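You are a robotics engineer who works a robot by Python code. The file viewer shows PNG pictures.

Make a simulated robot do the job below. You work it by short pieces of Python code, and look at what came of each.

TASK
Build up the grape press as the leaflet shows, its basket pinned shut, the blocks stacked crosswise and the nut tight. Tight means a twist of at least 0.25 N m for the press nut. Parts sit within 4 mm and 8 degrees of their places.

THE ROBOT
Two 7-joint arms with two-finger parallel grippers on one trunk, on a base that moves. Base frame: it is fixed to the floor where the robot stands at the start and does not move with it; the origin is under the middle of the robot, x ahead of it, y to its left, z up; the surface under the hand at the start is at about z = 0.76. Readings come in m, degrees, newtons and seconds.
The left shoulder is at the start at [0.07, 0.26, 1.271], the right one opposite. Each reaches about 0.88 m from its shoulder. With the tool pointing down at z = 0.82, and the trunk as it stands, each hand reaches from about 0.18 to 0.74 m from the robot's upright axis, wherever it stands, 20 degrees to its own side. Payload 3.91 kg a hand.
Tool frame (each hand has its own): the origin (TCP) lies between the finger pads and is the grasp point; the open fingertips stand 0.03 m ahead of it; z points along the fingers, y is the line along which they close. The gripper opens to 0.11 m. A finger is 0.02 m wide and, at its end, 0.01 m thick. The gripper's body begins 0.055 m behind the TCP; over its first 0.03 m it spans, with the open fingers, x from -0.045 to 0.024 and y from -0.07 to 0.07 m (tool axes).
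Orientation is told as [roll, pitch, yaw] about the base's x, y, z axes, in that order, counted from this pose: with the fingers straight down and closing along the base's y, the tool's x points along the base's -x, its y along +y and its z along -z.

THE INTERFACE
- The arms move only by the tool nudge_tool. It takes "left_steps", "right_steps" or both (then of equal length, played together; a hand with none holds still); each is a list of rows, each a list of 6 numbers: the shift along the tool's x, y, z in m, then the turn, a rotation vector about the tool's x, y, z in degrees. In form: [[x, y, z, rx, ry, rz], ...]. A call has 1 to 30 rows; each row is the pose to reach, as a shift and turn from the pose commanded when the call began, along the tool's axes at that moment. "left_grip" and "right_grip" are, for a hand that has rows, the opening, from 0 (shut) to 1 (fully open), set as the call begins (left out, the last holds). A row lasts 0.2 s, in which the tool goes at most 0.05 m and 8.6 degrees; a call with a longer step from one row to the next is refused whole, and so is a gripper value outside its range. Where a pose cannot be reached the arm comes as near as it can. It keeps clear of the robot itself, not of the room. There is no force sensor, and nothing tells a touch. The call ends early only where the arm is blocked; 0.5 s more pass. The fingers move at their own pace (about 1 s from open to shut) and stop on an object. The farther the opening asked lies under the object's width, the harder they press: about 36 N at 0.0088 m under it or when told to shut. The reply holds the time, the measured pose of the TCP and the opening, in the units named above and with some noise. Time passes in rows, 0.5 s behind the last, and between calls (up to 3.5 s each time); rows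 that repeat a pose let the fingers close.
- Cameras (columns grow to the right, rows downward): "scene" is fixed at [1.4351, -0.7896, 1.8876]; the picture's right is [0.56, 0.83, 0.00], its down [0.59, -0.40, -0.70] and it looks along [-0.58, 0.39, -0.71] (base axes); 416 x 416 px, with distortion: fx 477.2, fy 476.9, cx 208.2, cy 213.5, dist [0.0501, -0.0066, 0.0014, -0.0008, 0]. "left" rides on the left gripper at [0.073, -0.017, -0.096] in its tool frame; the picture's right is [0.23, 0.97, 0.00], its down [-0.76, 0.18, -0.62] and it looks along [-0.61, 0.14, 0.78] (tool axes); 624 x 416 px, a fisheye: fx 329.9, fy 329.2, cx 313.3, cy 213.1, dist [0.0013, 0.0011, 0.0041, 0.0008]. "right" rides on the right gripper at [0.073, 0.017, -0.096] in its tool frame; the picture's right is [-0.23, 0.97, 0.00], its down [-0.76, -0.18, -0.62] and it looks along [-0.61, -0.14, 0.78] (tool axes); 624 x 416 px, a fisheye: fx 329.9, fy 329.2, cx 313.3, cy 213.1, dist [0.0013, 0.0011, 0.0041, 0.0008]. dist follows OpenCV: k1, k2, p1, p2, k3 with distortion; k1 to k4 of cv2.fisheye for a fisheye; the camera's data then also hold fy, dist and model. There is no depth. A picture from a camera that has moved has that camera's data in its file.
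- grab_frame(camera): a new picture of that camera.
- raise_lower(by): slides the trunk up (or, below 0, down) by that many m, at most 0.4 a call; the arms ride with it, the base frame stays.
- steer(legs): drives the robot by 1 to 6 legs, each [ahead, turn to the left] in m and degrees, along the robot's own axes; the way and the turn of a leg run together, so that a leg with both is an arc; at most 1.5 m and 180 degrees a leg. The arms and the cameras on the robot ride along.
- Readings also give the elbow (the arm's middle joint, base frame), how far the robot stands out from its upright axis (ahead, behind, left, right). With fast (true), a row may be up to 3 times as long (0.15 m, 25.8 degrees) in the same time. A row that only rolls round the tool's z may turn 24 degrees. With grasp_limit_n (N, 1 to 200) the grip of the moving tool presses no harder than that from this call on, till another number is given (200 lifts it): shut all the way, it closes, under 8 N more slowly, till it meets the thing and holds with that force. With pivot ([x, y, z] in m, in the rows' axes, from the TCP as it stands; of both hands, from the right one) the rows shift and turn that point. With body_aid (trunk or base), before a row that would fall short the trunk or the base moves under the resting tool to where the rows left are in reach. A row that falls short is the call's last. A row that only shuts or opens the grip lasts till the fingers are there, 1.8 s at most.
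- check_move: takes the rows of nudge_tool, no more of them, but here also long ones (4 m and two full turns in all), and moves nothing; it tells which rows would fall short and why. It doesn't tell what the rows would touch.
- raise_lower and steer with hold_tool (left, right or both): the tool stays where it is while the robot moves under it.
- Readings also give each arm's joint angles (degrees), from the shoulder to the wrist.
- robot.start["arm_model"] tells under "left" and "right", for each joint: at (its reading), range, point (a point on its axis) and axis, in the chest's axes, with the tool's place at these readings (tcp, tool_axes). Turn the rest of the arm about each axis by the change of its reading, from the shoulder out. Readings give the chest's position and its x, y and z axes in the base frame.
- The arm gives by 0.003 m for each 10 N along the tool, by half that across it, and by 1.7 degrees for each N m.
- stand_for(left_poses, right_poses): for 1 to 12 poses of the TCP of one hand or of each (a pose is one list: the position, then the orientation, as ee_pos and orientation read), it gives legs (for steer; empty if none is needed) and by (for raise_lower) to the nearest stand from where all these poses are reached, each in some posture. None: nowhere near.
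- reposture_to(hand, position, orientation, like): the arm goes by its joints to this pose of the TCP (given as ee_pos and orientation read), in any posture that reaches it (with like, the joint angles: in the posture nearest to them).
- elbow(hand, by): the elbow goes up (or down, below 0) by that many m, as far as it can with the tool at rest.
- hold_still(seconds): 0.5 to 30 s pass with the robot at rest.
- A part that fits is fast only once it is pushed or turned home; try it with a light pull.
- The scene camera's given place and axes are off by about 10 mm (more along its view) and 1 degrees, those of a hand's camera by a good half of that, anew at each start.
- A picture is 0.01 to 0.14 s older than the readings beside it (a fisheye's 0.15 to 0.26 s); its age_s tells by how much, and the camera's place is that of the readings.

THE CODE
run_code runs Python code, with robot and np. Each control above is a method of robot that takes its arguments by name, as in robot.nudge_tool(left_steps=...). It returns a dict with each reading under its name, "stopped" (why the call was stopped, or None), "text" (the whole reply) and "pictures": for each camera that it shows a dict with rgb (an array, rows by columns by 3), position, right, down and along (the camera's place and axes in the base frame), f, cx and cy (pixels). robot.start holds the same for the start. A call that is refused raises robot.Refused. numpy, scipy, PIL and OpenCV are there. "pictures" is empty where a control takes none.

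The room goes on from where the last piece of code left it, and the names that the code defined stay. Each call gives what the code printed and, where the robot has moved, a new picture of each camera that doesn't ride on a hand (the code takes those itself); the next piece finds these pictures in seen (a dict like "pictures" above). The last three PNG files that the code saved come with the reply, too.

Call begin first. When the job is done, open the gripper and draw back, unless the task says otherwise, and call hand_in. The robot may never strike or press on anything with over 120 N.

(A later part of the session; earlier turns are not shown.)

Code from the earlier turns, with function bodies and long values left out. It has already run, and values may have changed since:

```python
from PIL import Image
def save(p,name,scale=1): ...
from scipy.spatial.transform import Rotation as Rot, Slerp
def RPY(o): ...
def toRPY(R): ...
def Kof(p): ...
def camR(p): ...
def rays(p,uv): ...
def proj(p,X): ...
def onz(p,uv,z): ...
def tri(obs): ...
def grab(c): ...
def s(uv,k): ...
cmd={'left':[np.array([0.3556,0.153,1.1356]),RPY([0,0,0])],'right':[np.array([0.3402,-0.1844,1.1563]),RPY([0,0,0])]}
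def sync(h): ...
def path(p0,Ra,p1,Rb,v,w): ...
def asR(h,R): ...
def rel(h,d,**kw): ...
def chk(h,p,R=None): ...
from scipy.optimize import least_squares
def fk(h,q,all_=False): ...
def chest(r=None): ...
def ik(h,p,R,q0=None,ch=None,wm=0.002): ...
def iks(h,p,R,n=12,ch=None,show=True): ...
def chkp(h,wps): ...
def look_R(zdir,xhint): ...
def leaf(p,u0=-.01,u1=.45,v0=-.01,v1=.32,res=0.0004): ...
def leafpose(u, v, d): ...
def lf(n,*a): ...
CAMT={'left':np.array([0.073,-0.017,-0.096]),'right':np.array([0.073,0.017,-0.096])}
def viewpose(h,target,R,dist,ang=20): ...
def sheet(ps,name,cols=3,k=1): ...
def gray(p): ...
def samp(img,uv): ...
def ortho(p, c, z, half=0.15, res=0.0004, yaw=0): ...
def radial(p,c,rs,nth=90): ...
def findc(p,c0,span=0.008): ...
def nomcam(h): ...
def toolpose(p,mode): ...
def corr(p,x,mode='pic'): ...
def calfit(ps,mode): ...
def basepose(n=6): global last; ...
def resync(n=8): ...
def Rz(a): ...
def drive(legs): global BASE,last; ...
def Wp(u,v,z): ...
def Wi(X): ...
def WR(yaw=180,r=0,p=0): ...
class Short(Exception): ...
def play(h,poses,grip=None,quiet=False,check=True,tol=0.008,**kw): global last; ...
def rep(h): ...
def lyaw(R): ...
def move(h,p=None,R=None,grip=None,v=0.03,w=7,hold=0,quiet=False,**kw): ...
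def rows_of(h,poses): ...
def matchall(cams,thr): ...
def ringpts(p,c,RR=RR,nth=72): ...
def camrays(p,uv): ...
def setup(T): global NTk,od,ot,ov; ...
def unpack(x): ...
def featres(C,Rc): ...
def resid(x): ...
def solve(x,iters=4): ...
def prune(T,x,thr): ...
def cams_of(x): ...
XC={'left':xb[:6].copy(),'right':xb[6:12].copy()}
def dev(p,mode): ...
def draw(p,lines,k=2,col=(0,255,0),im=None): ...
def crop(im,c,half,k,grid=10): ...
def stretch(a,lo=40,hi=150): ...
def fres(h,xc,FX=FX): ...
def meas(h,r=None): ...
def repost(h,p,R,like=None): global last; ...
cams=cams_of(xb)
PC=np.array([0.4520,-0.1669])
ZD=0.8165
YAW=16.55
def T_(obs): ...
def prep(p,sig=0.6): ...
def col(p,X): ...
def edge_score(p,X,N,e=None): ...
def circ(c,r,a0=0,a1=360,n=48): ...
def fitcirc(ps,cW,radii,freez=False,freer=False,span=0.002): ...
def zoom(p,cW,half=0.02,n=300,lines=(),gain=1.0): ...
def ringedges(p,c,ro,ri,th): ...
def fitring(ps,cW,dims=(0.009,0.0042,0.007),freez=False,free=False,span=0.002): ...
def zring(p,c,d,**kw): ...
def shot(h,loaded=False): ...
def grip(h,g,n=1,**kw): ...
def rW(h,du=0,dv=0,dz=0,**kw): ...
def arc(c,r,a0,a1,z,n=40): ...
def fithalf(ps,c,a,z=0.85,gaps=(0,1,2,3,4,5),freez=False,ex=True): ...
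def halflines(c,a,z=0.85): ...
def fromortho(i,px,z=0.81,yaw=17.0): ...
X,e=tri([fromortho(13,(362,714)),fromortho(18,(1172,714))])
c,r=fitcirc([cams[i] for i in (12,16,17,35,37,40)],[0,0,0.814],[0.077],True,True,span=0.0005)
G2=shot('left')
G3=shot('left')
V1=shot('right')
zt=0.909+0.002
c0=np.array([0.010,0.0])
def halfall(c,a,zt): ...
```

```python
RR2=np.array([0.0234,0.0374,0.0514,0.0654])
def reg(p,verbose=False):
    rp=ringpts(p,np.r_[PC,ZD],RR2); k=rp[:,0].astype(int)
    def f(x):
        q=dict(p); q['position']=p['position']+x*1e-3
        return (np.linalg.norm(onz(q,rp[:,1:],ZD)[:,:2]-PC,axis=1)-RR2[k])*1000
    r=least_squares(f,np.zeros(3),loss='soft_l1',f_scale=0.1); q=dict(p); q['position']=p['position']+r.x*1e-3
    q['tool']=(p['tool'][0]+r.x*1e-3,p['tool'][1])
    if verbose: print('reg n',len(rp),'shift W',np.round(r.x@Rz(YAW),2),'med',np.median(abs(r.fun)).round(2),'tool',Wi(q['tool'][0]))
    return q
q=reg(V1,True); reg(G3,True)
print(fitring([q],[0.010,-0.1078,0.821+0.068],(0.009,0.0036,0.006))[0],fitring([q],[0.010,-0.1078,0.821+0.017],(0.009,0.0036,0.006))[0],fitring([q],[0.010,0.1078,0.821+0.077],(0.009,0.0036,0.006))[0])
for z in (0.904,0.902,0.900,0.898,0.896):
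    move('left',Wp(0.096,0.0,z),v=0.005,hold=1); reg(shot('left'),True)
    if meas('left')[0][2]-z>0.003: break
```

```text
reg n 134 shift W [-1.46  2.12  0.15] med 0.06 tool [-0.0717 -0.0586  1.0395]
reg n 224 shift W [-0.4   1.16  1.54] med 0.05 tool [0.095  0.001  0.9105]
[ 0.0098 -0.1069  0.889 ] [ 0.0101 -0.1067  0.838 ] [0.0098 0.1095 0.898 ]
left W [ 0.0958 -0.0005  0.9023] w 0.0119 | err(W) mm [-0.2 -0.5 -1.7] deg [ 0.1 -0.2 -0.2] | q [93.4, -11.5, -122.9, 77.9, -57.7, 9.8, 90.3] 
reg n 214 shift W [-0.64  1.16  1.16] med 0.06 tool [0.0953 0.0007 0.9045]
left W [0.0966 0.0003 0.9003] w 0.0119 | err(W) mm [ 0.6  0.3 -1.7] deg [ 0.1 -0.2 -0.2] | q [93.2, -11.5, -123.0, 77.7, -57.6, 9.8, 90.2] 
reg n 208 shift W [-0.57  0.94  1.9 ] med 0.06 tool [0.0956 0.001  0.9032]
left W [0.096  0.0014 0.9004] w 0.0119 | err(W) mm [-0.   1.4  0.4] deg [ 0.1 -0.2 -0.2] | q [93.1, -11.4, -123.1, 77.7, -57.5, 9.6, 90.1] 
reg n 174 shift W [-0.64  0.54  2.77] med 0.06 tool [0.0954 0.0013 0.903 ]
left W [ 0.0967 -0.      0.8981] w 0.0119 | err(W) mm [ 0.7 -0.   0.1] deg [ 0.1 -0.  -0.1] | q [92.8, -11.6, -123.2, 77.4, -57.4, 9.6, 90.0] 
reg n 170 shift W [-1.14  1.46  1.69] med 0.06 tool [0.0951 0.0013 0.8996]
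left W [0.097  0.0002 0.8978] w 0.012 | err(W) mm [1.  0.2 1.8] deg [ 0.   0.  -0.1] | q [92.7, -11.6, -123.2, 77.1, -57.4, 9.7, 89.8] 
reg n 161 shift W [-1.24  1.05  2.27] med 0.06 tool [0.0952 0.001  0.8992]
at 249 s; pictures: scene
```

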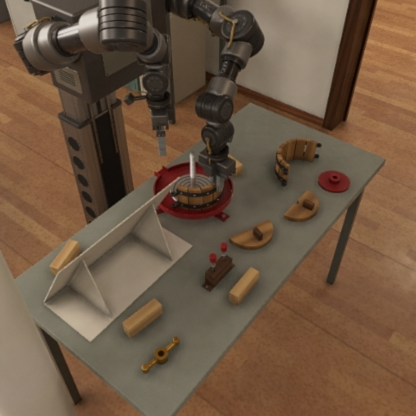

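```python
move('left',Wp(0.096,-0.0008,0.8995),v=0.005,hold=1,quiet=True)
move('left',Wp(0.0868,-0.001,0.8995),v=0.003,hold=1); G4=reg(shot('left'),True)
move('left',Wp(0.0868,-0.001,0.897),v=0.003,hold=1); G4=reg(shot('left'),True)
V2=reg(shot('right'),True); ZF=0.811
LD=(0.009,0.0036,0.006)
L1=[fitring([V2],g,LD)[0] for g in ([0.0,-0.1078,ZF+0.068],[0.0,-0.1078,ZF+0.017],[0.0,0.1078,ZF+0.077],[0.0,0.1078,ZF+0.026])]; print(np.array(L1))
Image.fromarray(np.vstack([draw(G4,halfall(np.zeros(2),0.0,ZF+0.09))[:540],draw(V2,halfall(np.zeros(2),0.0,ZF+0.09))[:600]])).save('a.png')
```

```text
left W [ 0.0877 -0.0009  0.9002] w 0.0119 | err(W) mm [0.9 0.1 0.7] deg [ 0.1 -0.1 -0.2] | q [92.9, -11.6, -123.1, 79.5, -57.3, 8.5, 91.8] 
reg n 217 shift W [-0.92  1.21  0.65] med 0.08 tool [0.0863 0.0003 0.9006]
left W [ 0.0876 -0.0011  0.8992] w 0.0119 | err(W) mm [ 0.8 -0.1  2.2] deg [-0.  -0.1 -0.1] | q [92.7, -11.6, -123.2, 79.4, -57.2, 8.4, 91.7] 
reg n 190 shift W [-1.39  0.84  1.2 ] med 0.07 tool [ 0.0858 -0.0002  0.8992]
reg n 162 shift W [-0.98  0.35 -0.49] med 0.06 tool [-0.0711 -0.059   1.0393]
[[-0.0003 -0.1084  0.879 ]
 [-0.     -0.1085  0.828 ]
 [-0.0001  0.107   0.888 ]
 [ 0.0008  0.1076  0.837 ]]
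at 252 s; pictures: scene, a.png
```

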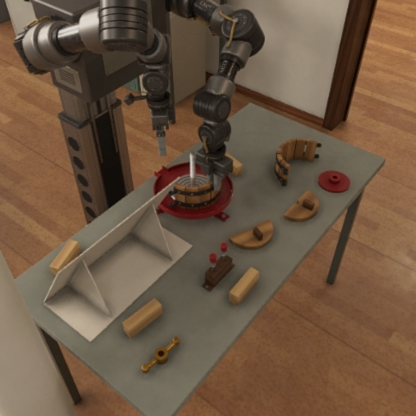

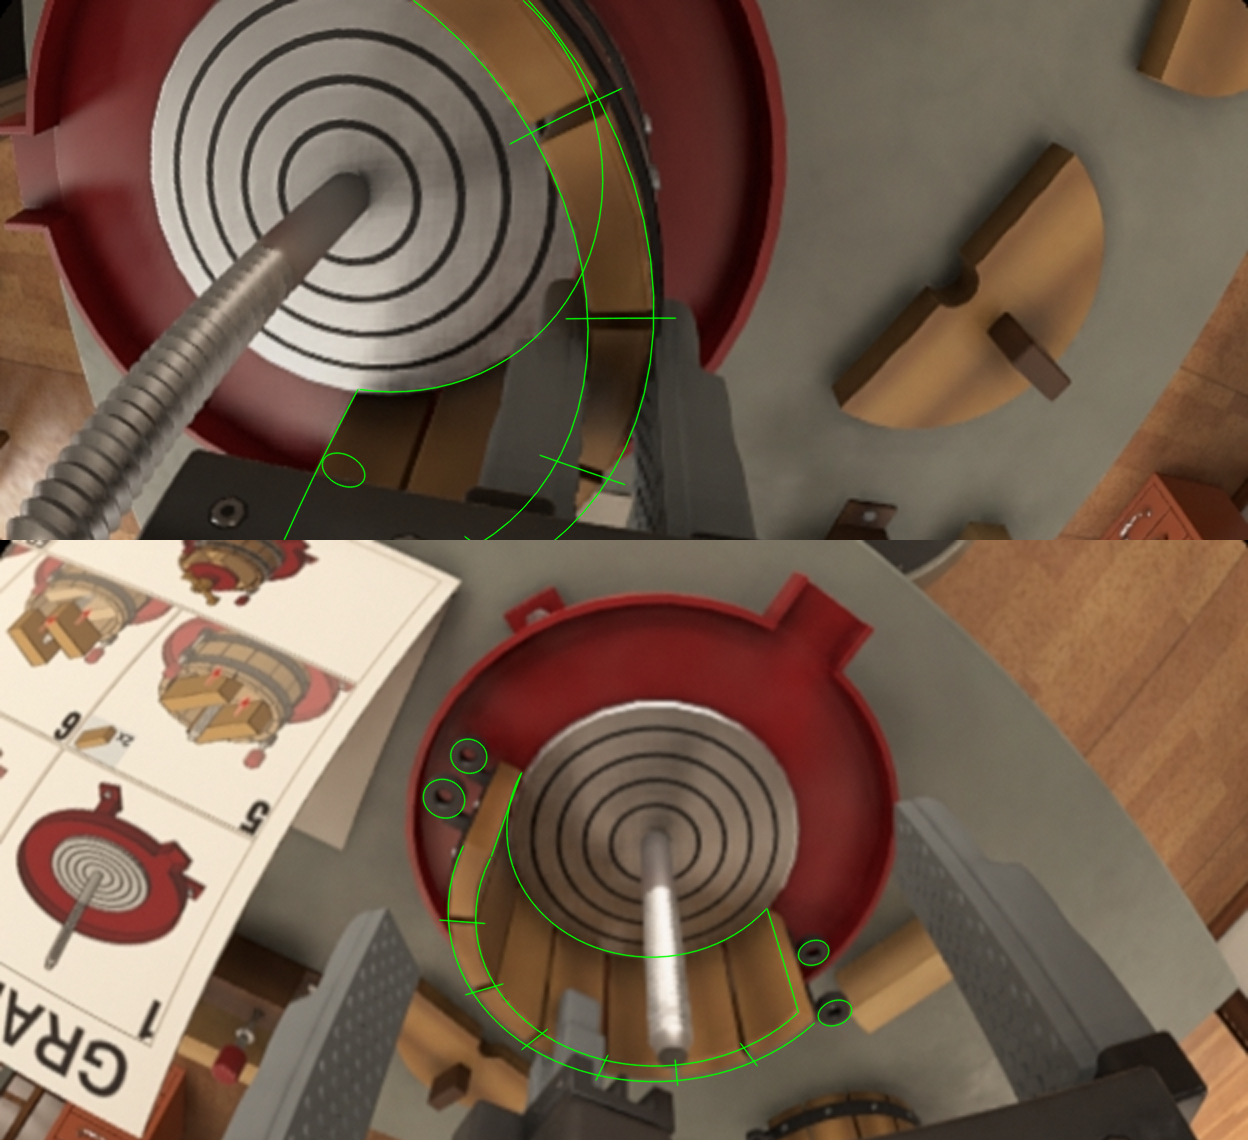

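```python
move('left',Wp(0.0868,-0.001,0.8985),v=0.003,quiet=True)
grip('left',0.33,2)
move('left',Wp(0.0868,-0.001,0.94),v=0.015,quiet=True); move('left',Wp(0.10,0.0,1.05),quiet=True)
V3=reg(shot('right'),True)
print(np.array([fitring([V3],g,LD)[0] for g in ([0.0,-0.1078,ZF+0.068],[0.0,-0.1078,ZF+0.017],[0.0,0.1078,ZF+0.077],[0.0,0.1078,ZF+0.026])]))
cB=np.array([0.2086,0.3512]); aB=177.7
gB=cB+0.0865*np.array([np.cos(np.radians(aB)),np.sin(np.radians(aB))])
move('left',Wp(*gB,1.0),WR(270+aB-180),grip=0.42,quiet=True)
move('left',Wp(*gB,0.90),hold=3); last=robot.hold_still(seconds=1.0); p=shot('left'); print(fithalf([p],cB,aB,gaps=(1,2,3)))
Image.fromarray(draw(p,halflines(cB,aB))[:600]).save('a.png')
```

```text
left W [ 0.0884 -0.0012  0.8994] w 0.036 | err(W) mm [ 1.6 -0.2  0.9] deg [ 0.1 -0.1 -0.2] | q [92.8, -11.6, -123.1, 79.2, -57.3, 8.6, 91.6] 
reg n 175 shift W [-1.68  0.58 -0.24] med 0.06 tool [-0.0719 -0.0588  1.0397]
[[ 0.0005 -0.1088  0.879 ]
 [ 0.0006 -0.1087  0.828 ]
 [ 0.0004  0.1066  0.888 ]
 [ 0.001   0.1073  0.837 ]]
left W [0.1229 0.354  0.8987] w 0.0461 | err(W) mm [ 0.8 -0.6 -1.3] deg [-0.2  0.1 -0.1] | q [95.2, 36.0, -124.7, 94.2, -58.1, 2.1, 54.3] 
(array([0.2095, 0.3522]), np.float64(178.64554463836532), np.float64(0.85))
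at 262 s; pictures: scene, a.png
```

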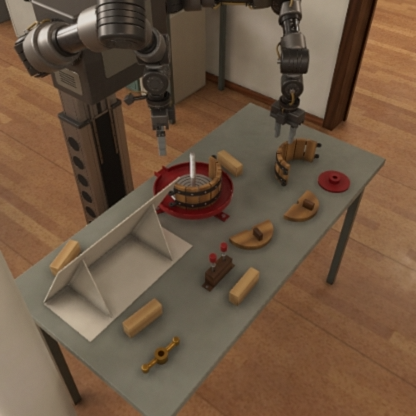

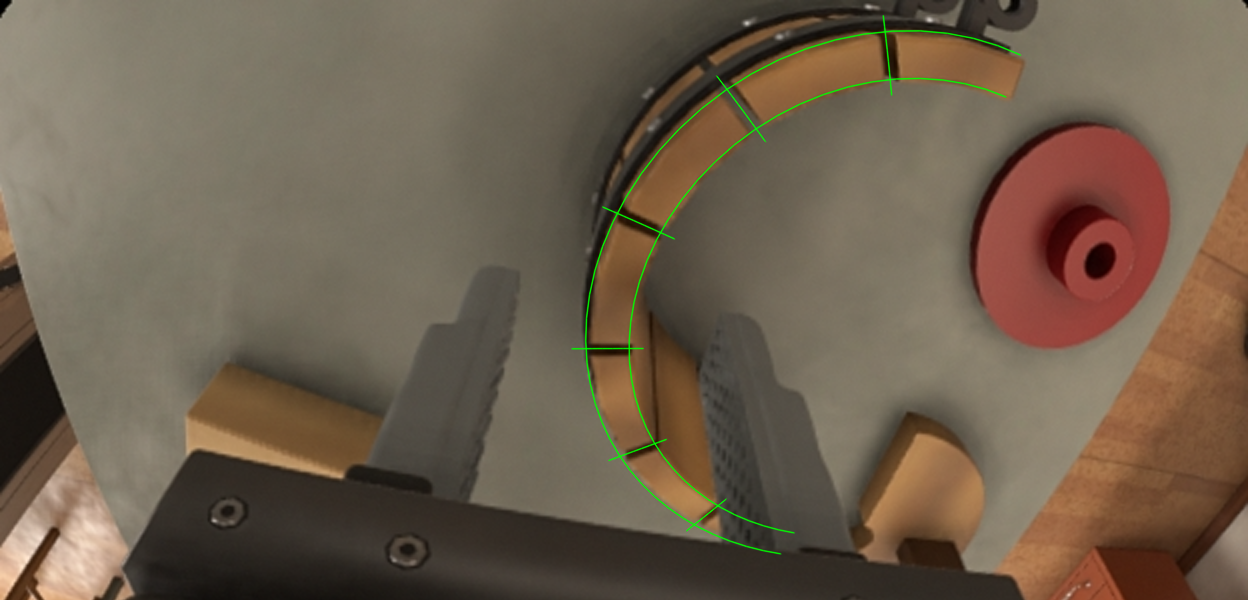

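```python
move('left',Wp(gB[0]+0.0005,gB[1],0.848),v=0.015,hold=1)
grip('left',0.0,2); G0=shot('left')
rW('left',0.0,0,0.03,v=0.01,quiet=True); rW('left',-0.03,0,0.10,hold=2); G1=shot('left')
move('right',Wp(-0.03,-0.06,1.08),WR(100),quiet=True); move('right',Wp(0.11,-0.04,1.08),WR(180),quiet=True)
sheet([G0['rgb'][:280],G1['rgb'][:280]],'a.png',1,1.5)
for t in [(-0.108,0,0.90),(-0.086,0,0.90),(-0.105,0,1.09)]:
    q,e,m=ik('left',Wp(*t),WR(270)); print(t,np.round(q),round(e,4),round(m))
```

```text
left W [0.1225 0.3546 0.8475] w 0.0461 | err(W) mm [-0.2 -0.1 -0.5] deg [-0.2  0.1 -0.1] | q [87.0, 35.0, -122.2, 88.0, -56.0, -1.2, 50.2] 
left W [0.1231 0.3548 0.8471] w 0.0117 | err(W) mm [ 0.4  0.2 -0.9] deg [-0.2  0.1 -0.1] | q [87.0, 35.0, -122.2, 87.9, -56.0, -1.2, 50.1] 
left W [0.0914 0.3545 0.9754] w 0.0117 | err(W) mm [-1.3 -0.2 -2.6] deg [-0.1  0.3 -0.1] | q [102.2, 41.9, -117.7, 107.0, -68.9, 3.4, 60.3] 
(-0.108, 0, 0.9) [  89.  -16. -115.  115.  -67.  -11.  127.] 0.0 7
(-0.086, 0, 0.9) [  90.  -14. -115.  112.  -66.   -9.  123.] 0.0 9
(-0.105, 0, 1.09) [ 121.  -11. -101.  125.  -58.   16.  136.] 0.0 12
at 273 s; pictures: scene, a.png
```

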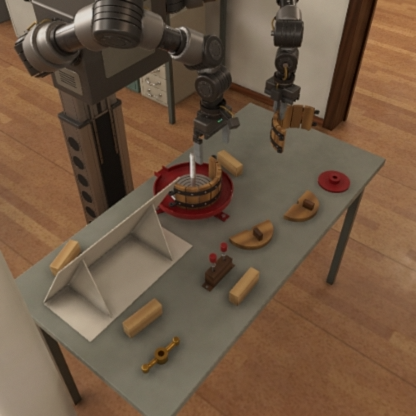

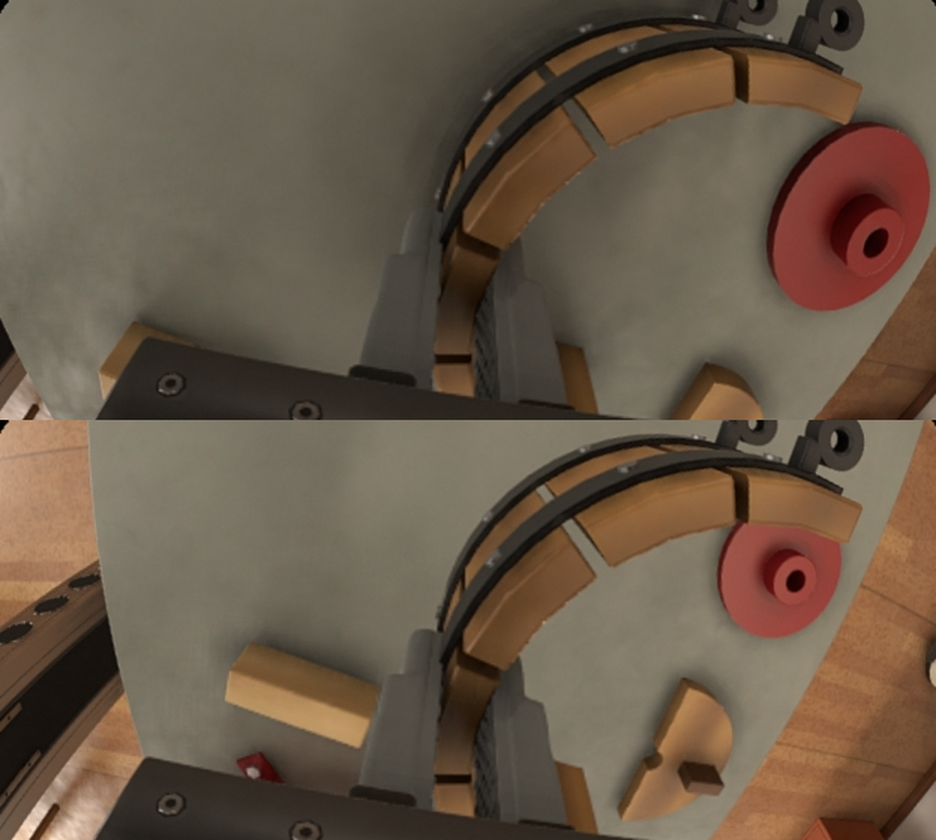

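```python
move('left',Wp(-0.06,0.27,1.02),WR(270),quiet=True)
move('left',Wp(-0.135,0.12,1.02),quiet=True)
move('left',Wp(-0.135,-0.001,1.02),quiet=True)
move('left',Wp(-0.1095,-0.001,1.0),v=0.015,hold=2)
move('right',Wp(0.10,-0.03,1.05),WR(180),hold=2)
G1=shot('left'); V4=reg(shot('right'),True)
cb=np.array([-0.023,-0.001])
Image.fromarray(np.vstack([draw(G1,halfall(cb,180.0,1.002))[:540],draw(V4,halfall(cb,180.0,1.002))[:650]])).save('a.png')
```

```text
Traceback (most recent call last):
  File "code53", line 3, in <module>
    move('left',Wp(-0.135,0.12,1.02),quiet=True)
    ~~~~^^^^^^^^^^^^^^^^^^^^^^^^^^^^^^^^^^^^^^^^
  File "code24", line 37, in move
    return play(h,ps,grip,quiet,**kw)
  File "code24", line 11, in play
    if 'every row is in reach' not in r['text']: raise Short(r['text'])
                                                 ^^^^^^^^^^^^^^^^^^^^^^
Short: left hand would fall short: row 1, 2, 3, 4, 5, 6 (row 1: joint 3, 4 at its end (1 is at the shoulder); short by 0.018 m and 1.0 degrees; the last pose is in reach with the trunk moved by 0.05 m; with body_aid the robot looks for a place from which the rows are in reach)
at 276 s; pictures: scene
```

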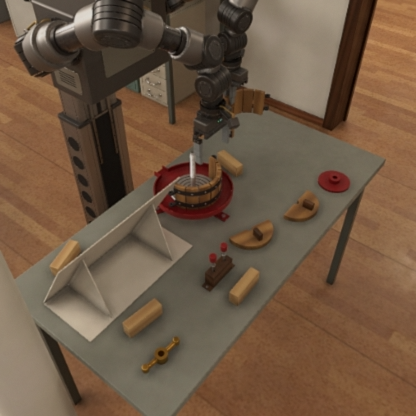

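```python
move('right',Wp(0.19,-0.08,1.10),WR(180),quiet=True)
move('left',Wp(-0.03,0.25,1.085),quiet=True)
move('left',Wp(-0.05,0.06,1.085),quiet=True)
move('left',Wp(-0.1095,-0.001,1.085),quiet=True)
move('left',Wp(-0.1095,-0.001,1.0),v=0.015,hold=2)
move('right',Wp(0.11,-0.03,1.05),WR(180),hold=2)
G1=shot('left'); V4=reg(shot('right'),True)
cb=np.array([-0.023,-0.001])
Image.fromarray(np.vstack([draw(G1,halfall(cb,180.0,1.002))[:540],draw(V4,halfall(cb,180.0,1.002))[:650]])).save('a.png')
```

```text
left W [-0.1108 -0.0016  0.999 ] w 0.0117 | err(W) mm [-1.3 -0.6 -1. ] deg [ 0.1  0.4 -0.3] | q [114.9, -17.8, -114.5, 123.9, -50.6, 3.5, 136.5] 
right W [ 0.1086 -0.03    1.05  ] w 0.11 | err(W) mm [-1.4  0.   0. ] deg [-0.1 -0.3  0. ] | q [114.0, 5.6, -120.7, 99.0, -58.7, 19.1, 3.0] 
reg n 221 shift W [ 0.55 -0.39 -0.58] med 0.06 tool [ 0.1098 -0.0307  1.0495]
at 286 s; pictures: scene, a.png
```

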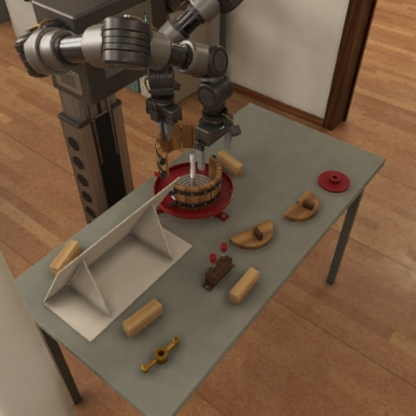

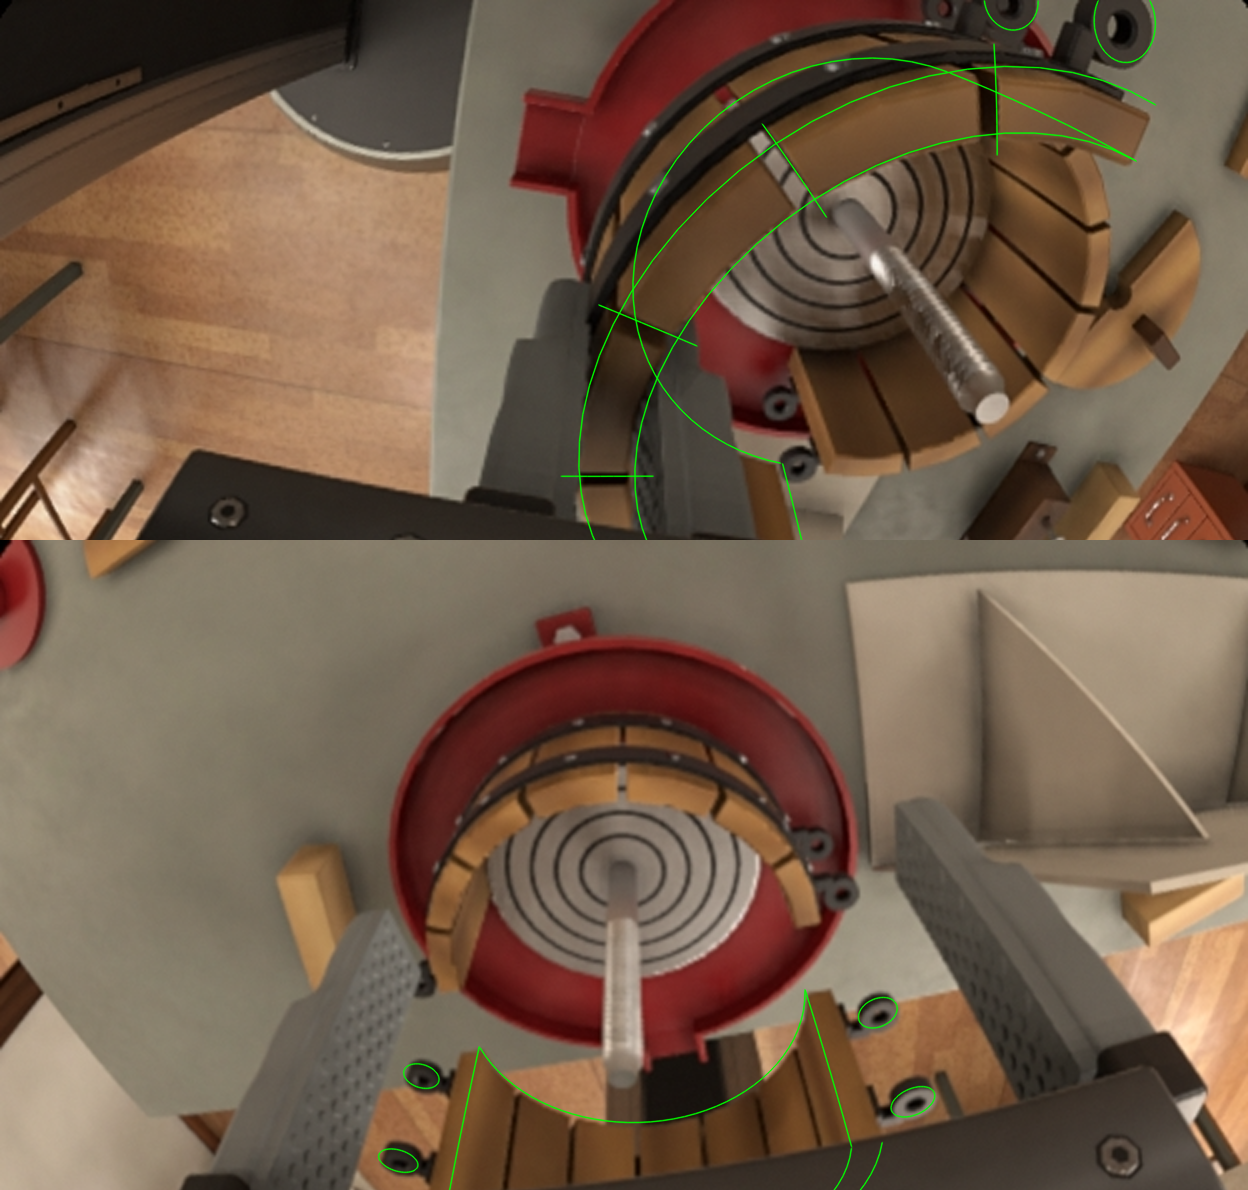

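```python
move('left',Wp(-0.1095,-0.001,0.93),v=0.015,quiet=True)
move('left',Wp(-0.1095,-0.001,0.902),v=0.006,hold=2)
move('right',Wp(0.07,-0.015,1.06),WR(180),hold=2)
G1=shot('left'); V4=reg(shot('right'),True)
def lugs4(p,c,a,zb):
    n=np.array([-np.sin(np.radians(a)),np.cos(np.radians(a))])*0.1078
    return np.array([fitring([p],[*(c+sg*n),zb+hh],LD)[0] for sg,hh in ((1,0.077),(1,0.026),(-1,0.068),(-1,0.017))])
print(lugs4(V4,np.zeros(2),0,ZF)); print(lugs4(V4,cb,180,0.814))
Image.fromarray(np.vstack([draw(G1,halfall(cb,180.0,0.904))[:400],draw(V4,halfall(cb,180.0,0.904)+halfall(np.zeros(2),0,0.901)[9:])[:600]])).save('a.png')
```

```text
left W [-0.1106 -0.0009  0.9023] w 0.0117 | err(W) mm [-1.1  0.1  0.3] deg [ 0.1  0.5 -0.3] | q [90.1, -15.8, -115.1, 115.2, -66.9, -10.1, 127.9] 
right W [ 0.0693 -0.0161  1.0602] w 0.11 | err(W) mm [-0.7 -1.1  0.2] deg [ 0.   0.  -0.1] | q [115.1, 5.0, -116.9, 106.3, -59.8, 17.4, 10.8] 
reg n 138 shift W [ 0.61 -0.41 -0.99] med 0.05 tool [ 0.0702 -0.0157  1.0592]
[[ 0.0018  0.1065  0.888 ]
 [ 0.0021  0.1071  0.837 ]
 [ 0.0005 -0.1083  0.879 ]
 [ 0.0002 -0.1089  0.828 ]]
[[-0.0246 -0.1103  0.891 ]
 [-0.028  -0.1113  0.84  ]
 [-0.0247  0.1061  0.882 ]
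 [-0.0217  0.1084  0.831 ]]
at 290 s; pictures: scene, a.png
```

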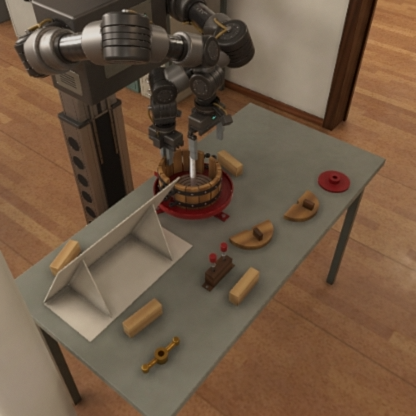

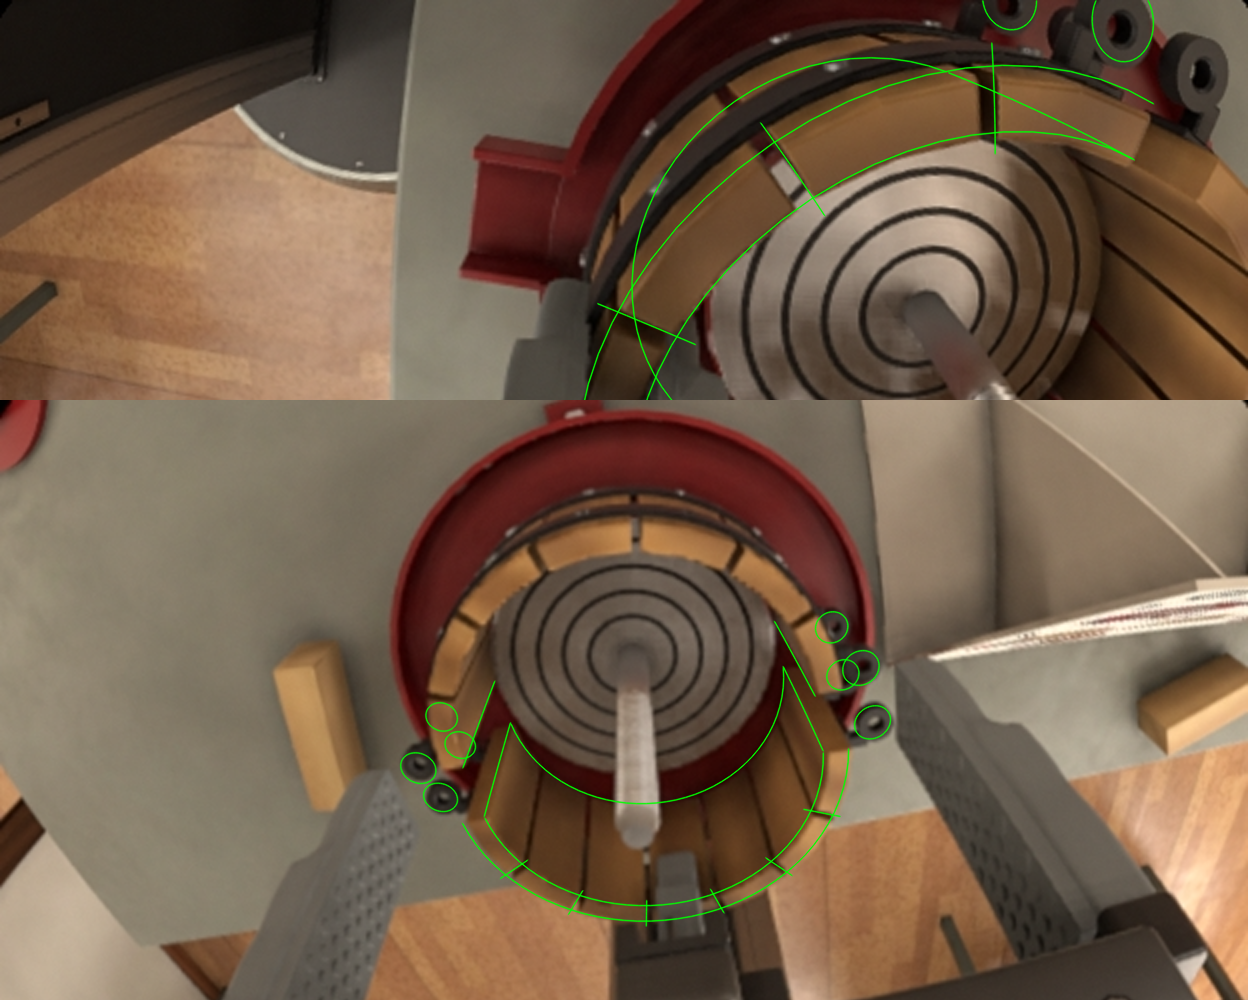

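```python
Rb=WR(270-0.25)
move('left',Wp(-0.1095,0.0004,0.8985),Rb,v=0.003,hold=1)
move('left',Wp(-0.098,0.0004,0.8985),v=0.003,hold=1); Ga=reg(shot('left'),True)
move('left',Wp(-0.0865,0.0004,0.8985),v=0.003,hold=2); G1=reg(shot('left'),True)
V4=reg(shot('right'),True)
sheet([crop(Ga,(575,45),48,6),crop(G1,(575,45),48,6),crop(V4,(212,185),24,12),crop(V4,(428,130),24,12)],'a.png',2)
```

```text
left W [-0.1094 -0.0017  0.8982] w 0.0117 | err(W) mm [ 0.1 -2.1 -0.3] deg [ 0.1  0.5 -0.1] | q [89.6, -15.7, -115.5, 115.0, -66.7, -10.5, 127.6] 
left W [-0.0975  0.0007  0.899 ] w 0.0117 | err(W) mm [0.5 0.3 0.5] deg [ 0.   0.5 -0.1] | q [89.9, -14.6, -115.4, 113.6, -66.4, -9.8, 125.1] 
reg n 66 shift W [-1.14  0.45  0.36] med 0.04 tool [-0.0987  0.001   0.8991]
left W [-0.087  -0.0008  0.8978] w 0.0117 | err(W) mm [-0.5 -1.2 -0.7] deg [ 0.   0.4 -0.1] | q [90.0, -13.9, -115.5, 111.9, -66.1, -9.1, 122.8] 
reg n 55 shift W [-0.97  0.91  1.53] med 0.03 tool [-0.0879  0.0005  0.8996]
reg n 120 shift W [ 0.38  0.33 -1.27] med 0.06 tool [ 0.0699 -0.0149  1.0589]
at 294 s; pictures: scene, a.png
```

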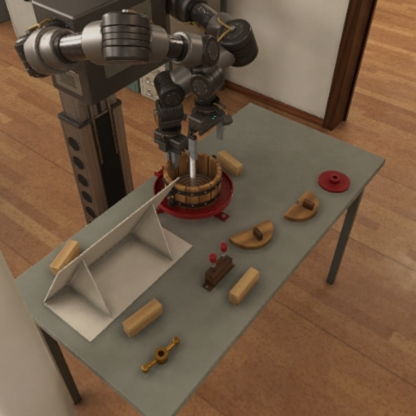

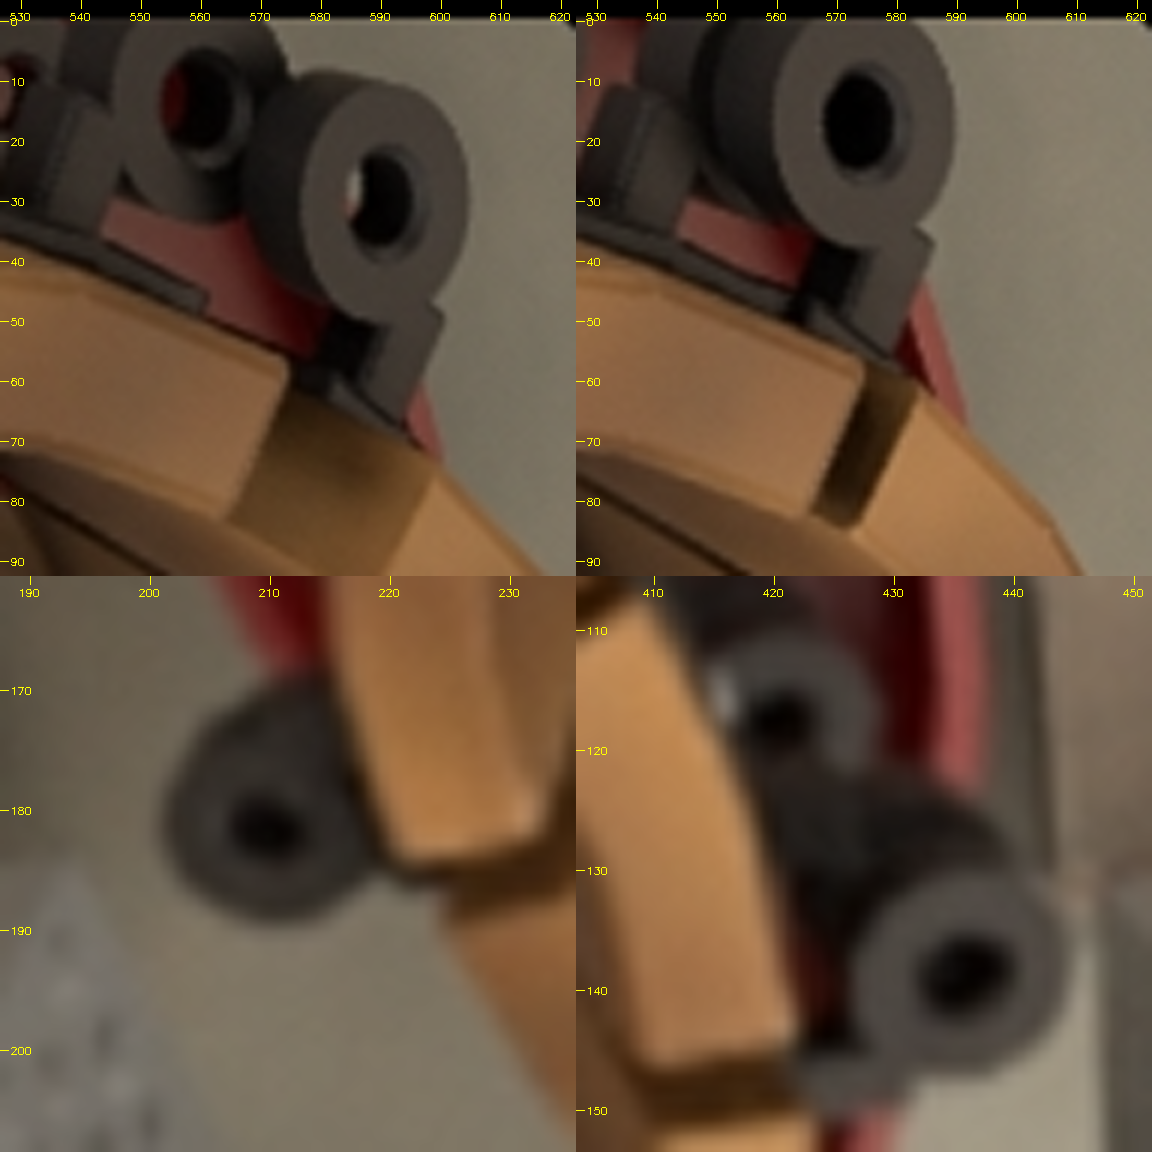

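```python
print(Wi(onz(G1,[(574.5,58),(564.8,82.5),(583.3,62.5),(573,85.5)],0.901)))
print('B lug',fitring([Ga],[-0.0125,0.107,0.879],LD)[0],'A lug',fitring([Ga],[0.0,0.107,0.888],LD)[0],fitring([G1],[0.0,0.107,0.888],LD)[0])
print(Wi(onz(V4,[(422,143.5),(409,146.5),(423.5,151),(409.5,152)],0.901)))
print(Wi(onz(V4,[(220.5,184.5),(232.5,182),(224,189.5)],0.901)))
sheet([zoom(G1,np.array([0,0.088,0.901]),0.015,400,gain=1.5),zoom(V4,np.array([0,0.088,0.901]),0.015,400,gain=1.5),zoom(V4,np.array([0,-0.088,0.901]),0.015,400,gain=1.5),zoom(G1,np.array([-0.037,0.078,0.901]),0.015,400,gain=1.5)],'a.png',4)
```

```text
[[-0.0032  0.0898  0.901 ]
 [-0.0027  0.079   0.901 ]
 [ 0.0022  0.0903  0.901 ]
 [ 0.0022  0.0797  0.901 ]]
B lug [-0.0119  0.1069  0.879 ] A lug [0.0003 0.1069 0.888 ] [0.0001 0.1071 0.888 ]
[[ 0.0035 -0.0927  0.901 ]
 [ 0.0027 -0.0809  0.901 ]
 [-0.0042 -0.0937  0.901 ]
 [-0.0028 -0.0809  0.901 ]]
[[ 0.0033  0.0907  0.901 ]
 [ 0.003   0.0786  0.901 ]
 [-0.0028  0.0896  0.901 ]]
at 294 s; pictures: a.png
```

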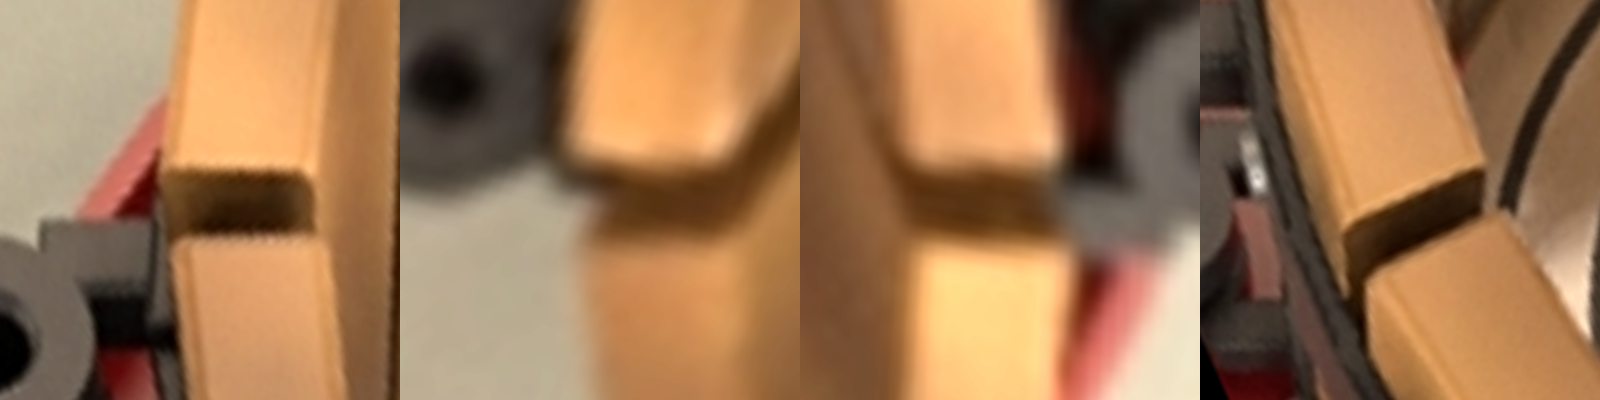

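```python
move('left',Wp(-0.0845,0.0009,0.8988),WR(270-0.05),v=0.003,hold=2); G1=reg(shot('left'),True); V4=reg(shot('right'),True)
sheet([zoom(G1,np.array([0,0.088,0.901]),0.015,400,gain=1.5),zoom(V4,np.array([0,0.088,0.901]),0.015,400,gain=1.5),zoom(V4,np.array([0,-0.088,0.901]),0.015,400,gain=1.5),zoom(G1,np.array([0,0.108,0.888]),0.015,400,gain=2.5)],'a.png',4)
```

```text
left W [-0.0856  0.0005  0.8983] w 0.0117 | err(W) mm [-1.1 -0.4 -0.5] deg [ 0.1  0.5 -0.3] | q [90.1, -13.6, -115.5, 111.9, -66.0, -8.9, 122.5] 
reg n 49 shift W [-1.01  1.02  0.73] med 0.05 tool [-0.0862  0.0016  0.8993]
reg n 38 shift W [ 0.66  0.26 -0.29] med 0.04 tool [ 0.0703 -0.0149  1.0599]
at 294 s; pictures: scene, a.png
```

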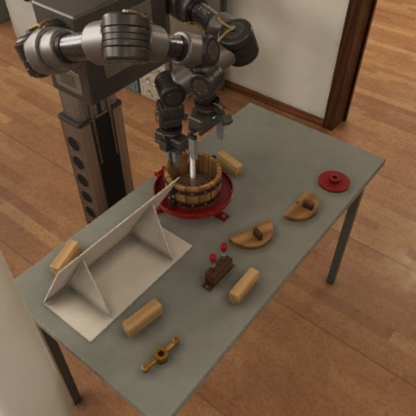

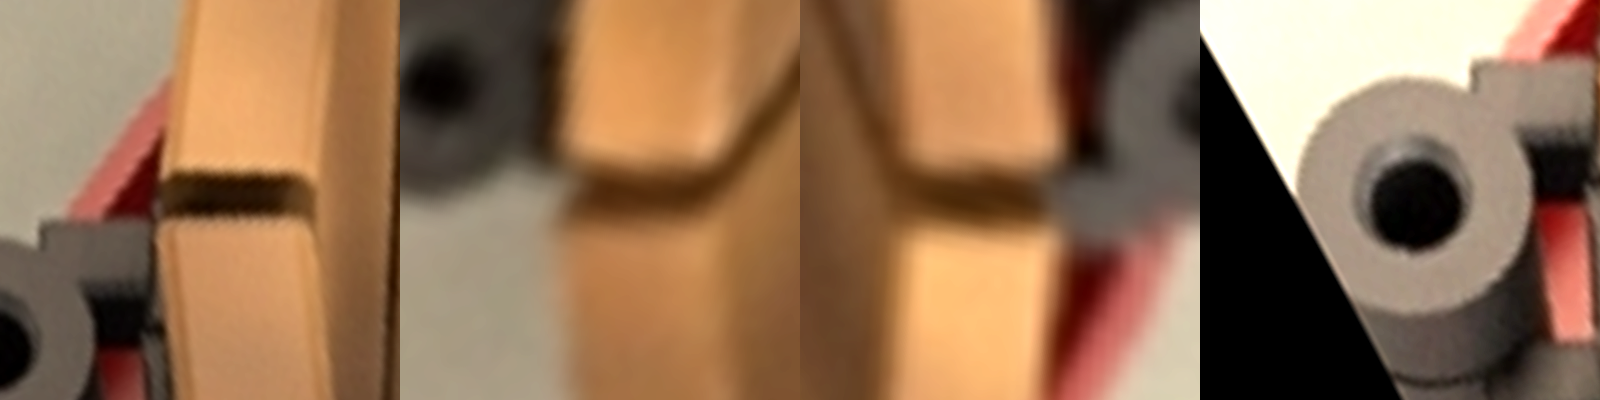

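```python
grip('left',0.33,2)
move('left',cmd['left'][0]+[0,0,0.04],v=0.015,quiet=True); move('left',Wp(-0.10,0.0,1.07),quiet=True)
move('right',Wp(0.16,-0.08,1.10),quiet=True)
move('left',Wp(-0.03,0.10,1.08),grip=1.0,quiet=True)
def downview(h,cW,yaw,height,tilt=16):
    # tool tilted so the camera looks straight down on cW from 'height' above it
    R=WR(yaw)@Rot.from_euler('y',tilt,degrees=True).as_matrix()
    c=Wp(*cW)+[0,0,height]; return c-R@(CAMT[h]+XC[h][:3]),R
t,R=downview('left',(0,0.1072,0.888),180,0.20); print(Wi(t),Wi(t+0.03*R[:,2]))
move('left',t+[0,0,0.06],R,quiet=True); move('left',t,R,hold=2); D1=shot('left')
move('left',Wp(0.03,0.30,1.08),WR(180),quiet=True)
t,R=downview('right',(0,-0.1082,0.888),100,0.24); print(Wi(t),Wi(t+0.03*R[:,2]))
sheet([zoom(D1,np.array([0,0.1072,0.888]),0.02,500,gain=2.5)],'a.png',1)
```

```text
left W [-0.0854  0.0004  0.8982] w 0.0359 | err(W) mm [-0.9 -0.5 -0.6] deg [ 0.1  0.5 -0.3] | q [90.1, -13.6, -115.5, 111.8, -66.0, -8.9, 122.4] 
[-0.0446  0.0932  0.9643] [-0.0363  0.0932  0.9354]
left W [-0.0439  0.094   0.9627] w 0.1101 | err(W) mm [ 0.6  0.8 -1.6] deg [0.3 0.1 0.2] | q [103.4, -7.5, -119.4, 133.1, -69.7, -21.3, 46.8] 
[ 0.0056 -0.0608  1.0226] [ 0.007  -0.0689  0.9937]
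at 308 s; pictures: scene, a.png
```

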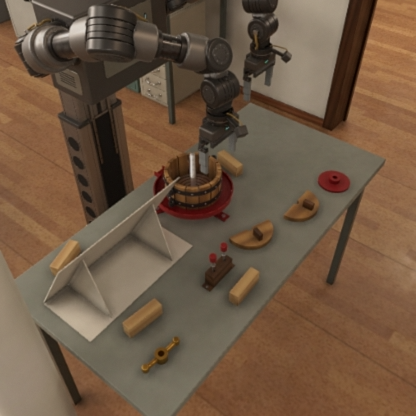

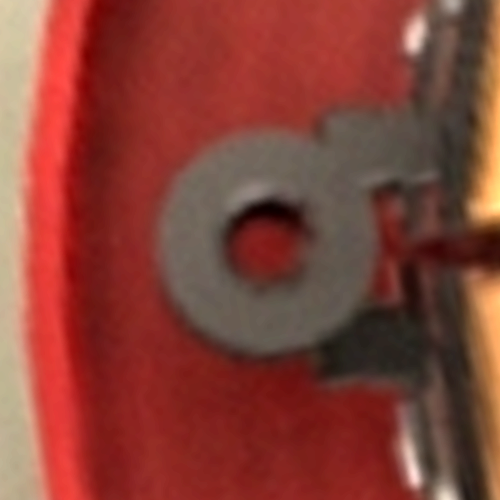

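```python
move('right',t+[0,0,0.05],R,quiet=True); move('right',t,R,hold=2); D2=shot('right')
HL=fitring([D1],[0.0005,0.1085,0.888],LD)[0]; HR=fitring([D2],[0,-0.108,0.888],LD)[0]; print(HL,HR)
q1=reg(D1,True); q2=reg(D2,True); print(fitring([q1],HL,LD)[0],fitring([q2],HR,LD)[0])
move('right',Wp(0.12,-0.06,1.10),WR(180),quiet=True)
PV=[]
for (u,v,z),y in [((0.225,-0.09,0.97),270),((0.24,-0.16,1.08),180),((0.24,-0.17,0.96),180),((0.24,-0.20,0.96),90)]:
    move('right',Wp(u,v,z),WR(y),hold=2); PV.append(shot('right'))
sheet([zoom(D2,HR,0.02,300,gain=2.5)],'a.png',1); sheet([p['rgb'][:300] for p in PV],'b.png',2,1.5)
```

```text
right W [ 0.0078 -0.0618  1.024 ] w 0.11 | err(W) mm [ 2.2 -1.   1.4] deg [-0.1 -0.   0. ] | q [112.4, -1.6, -118.1, 118.2, -70.4, 11.7, 104.6] 
[0.0006 0.1059 0.888 ] [-0.0008 -0.1099  0.888 ]
reg n 87 shift W [0.42 1.74 0.9 ] med 0.07 tool [-0.0442  0.0956  0.9643]
reg n 155 shift W [-0.14  1.49 -1.19] med 0.06 tool [ 0.0068 -0.0596  1.0221]
[0.001  0.1076 0.888 ] [-0.0009 -0.1084  0.888 ]
right W [ 0.2242 -0.0905  0.9692] w 0.11 | err(W) mm [-0.8 -0.5 -0.8] deg [-0.1  0.1  0. ] | q [99.8, 4.8, -126.8, 66.8, -59.9, 22.5, -114.4] 
right W [ 0.2389 -0.1598  1.0815] w 0.11 | err(W) mm [-1.1  0.2  1.5] deg [-0.  -0.3 -0. ] | q [108.8, 13.3, -120.2, 66.5, -73.5, 26.7, -36.8] 
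right W [ 0.2396 -0.1696  0.9598] w 0.11 | err(W) mm [-0.4  0.4 -0.2] deg [-0.1 -0.2  0. ] | q [96.5, 13.7, -121.8, 63.4, -65.1, 18.7, -37.1] 
right W [ 0.2383 -0.2005  0.9603] w 0.11 | err(W) mm [-1.7 -0.5  0.3] deg [-0.  -0.  -0.1] | q [92.8, 18.5, -110.6, 61.3, -73.8, 11.7, 44.8]
at 326 s; pictures: scene, a.png, b.png
```

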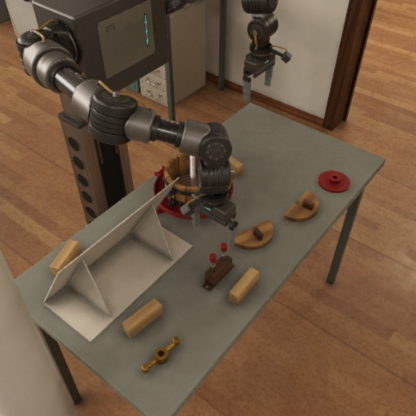

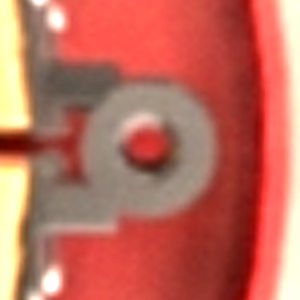

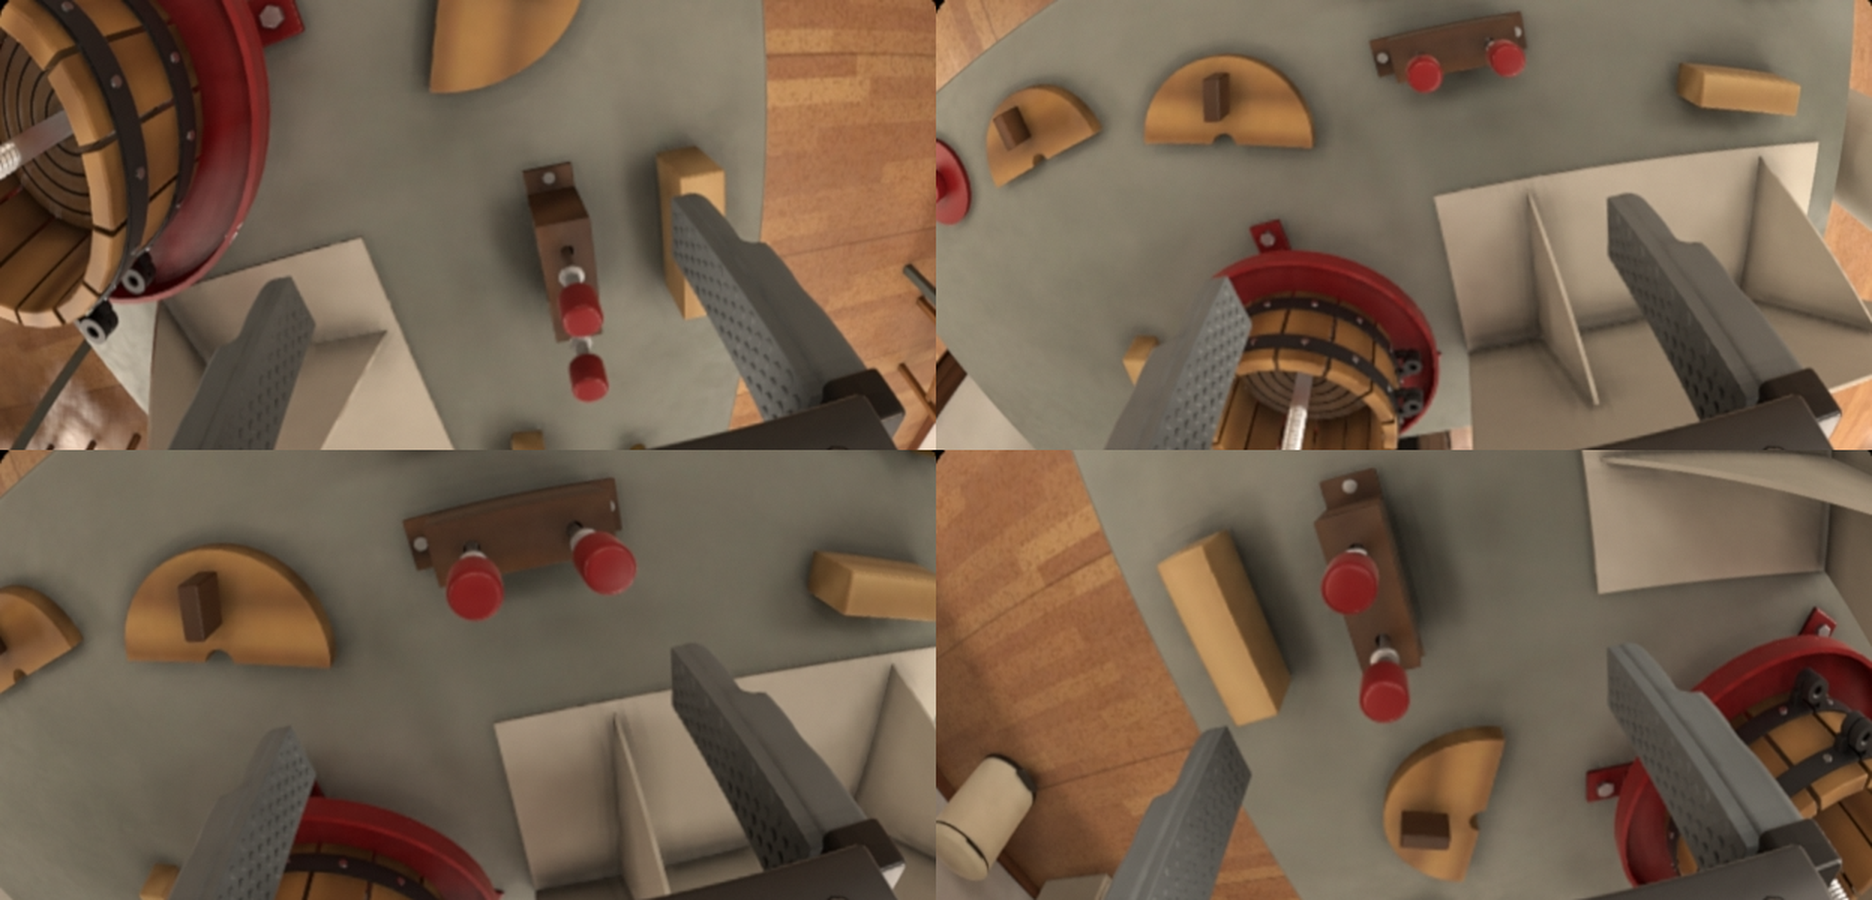

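```python
HL=np.array([0.001,0.1075,0.888]); HR=np.array([-0.0005,-0.1084,0.888])
def TT(ps,pts,k=1.5,w=936,hh=450):
    X,e=tri([(p,s((x%w,y%hh),k)) for p,(x,y) in zip(ps,pts)]); return Wi(X),e
p1=TT(PV,[(583,319),(1425,75),(474,595),(1385,700)]); p2=TT(PV,[(590,386),(1506,59),(609,567),(1349,590)]); print(p1,p2)
print('hole1',TT([PV[0],PV[2],PV[3]],[(568,251),(471,547),(1382,640)]))
c1,r1=fitcirc(PV,p1[0],[0.010],True,True); c2,r2=fitcirc(PV,p2[0],[0.010],True,True); print(c1,r1,c2,r2)
def pinlines(c):
    c=Wp(*c); return [circ(c,0.0105)[0],circ(c-[0,0,0.028],0.0105)[0],np.array([c,c-[0,0,0.12]])]+[[c-[0,0,d]] for d in (0.04,0.05,0.06,0.07,0.08)]
ims=[]
for p in (PV[0],PV[3]):
    im=draw(p,pinlines(c1)+pinlines(c2),k=6); uv=(proj(p,Wp(*c1)-[0,0,0.03])[0]*6).astype(int); ims.append(im[max(0,uv[1]-420):max(0,uv[1]-420)+800,uv[0]-300:uv[0]+300])
sheet(ims,'a.png',2)
```

```text
(array([ 0.2577, -0.1733,  0.8743]), [0.001, 0.0006, 0.0016, 0.001]) (array([ 0.2583, -0.2227,  0.874 ]), [0.0005, 0.0008, 0.0009, 0.0005])
hole1 (array([ 0.261 , -0.1735,  0.8109]), [0.0008, 0.0011, 0.0008])
[ 0.2579 -0.1735  0.8752] [0.0102] [ 0.2581 -0.2234  0.8751] [0.01]
at 326 s; pictures: a.png
```

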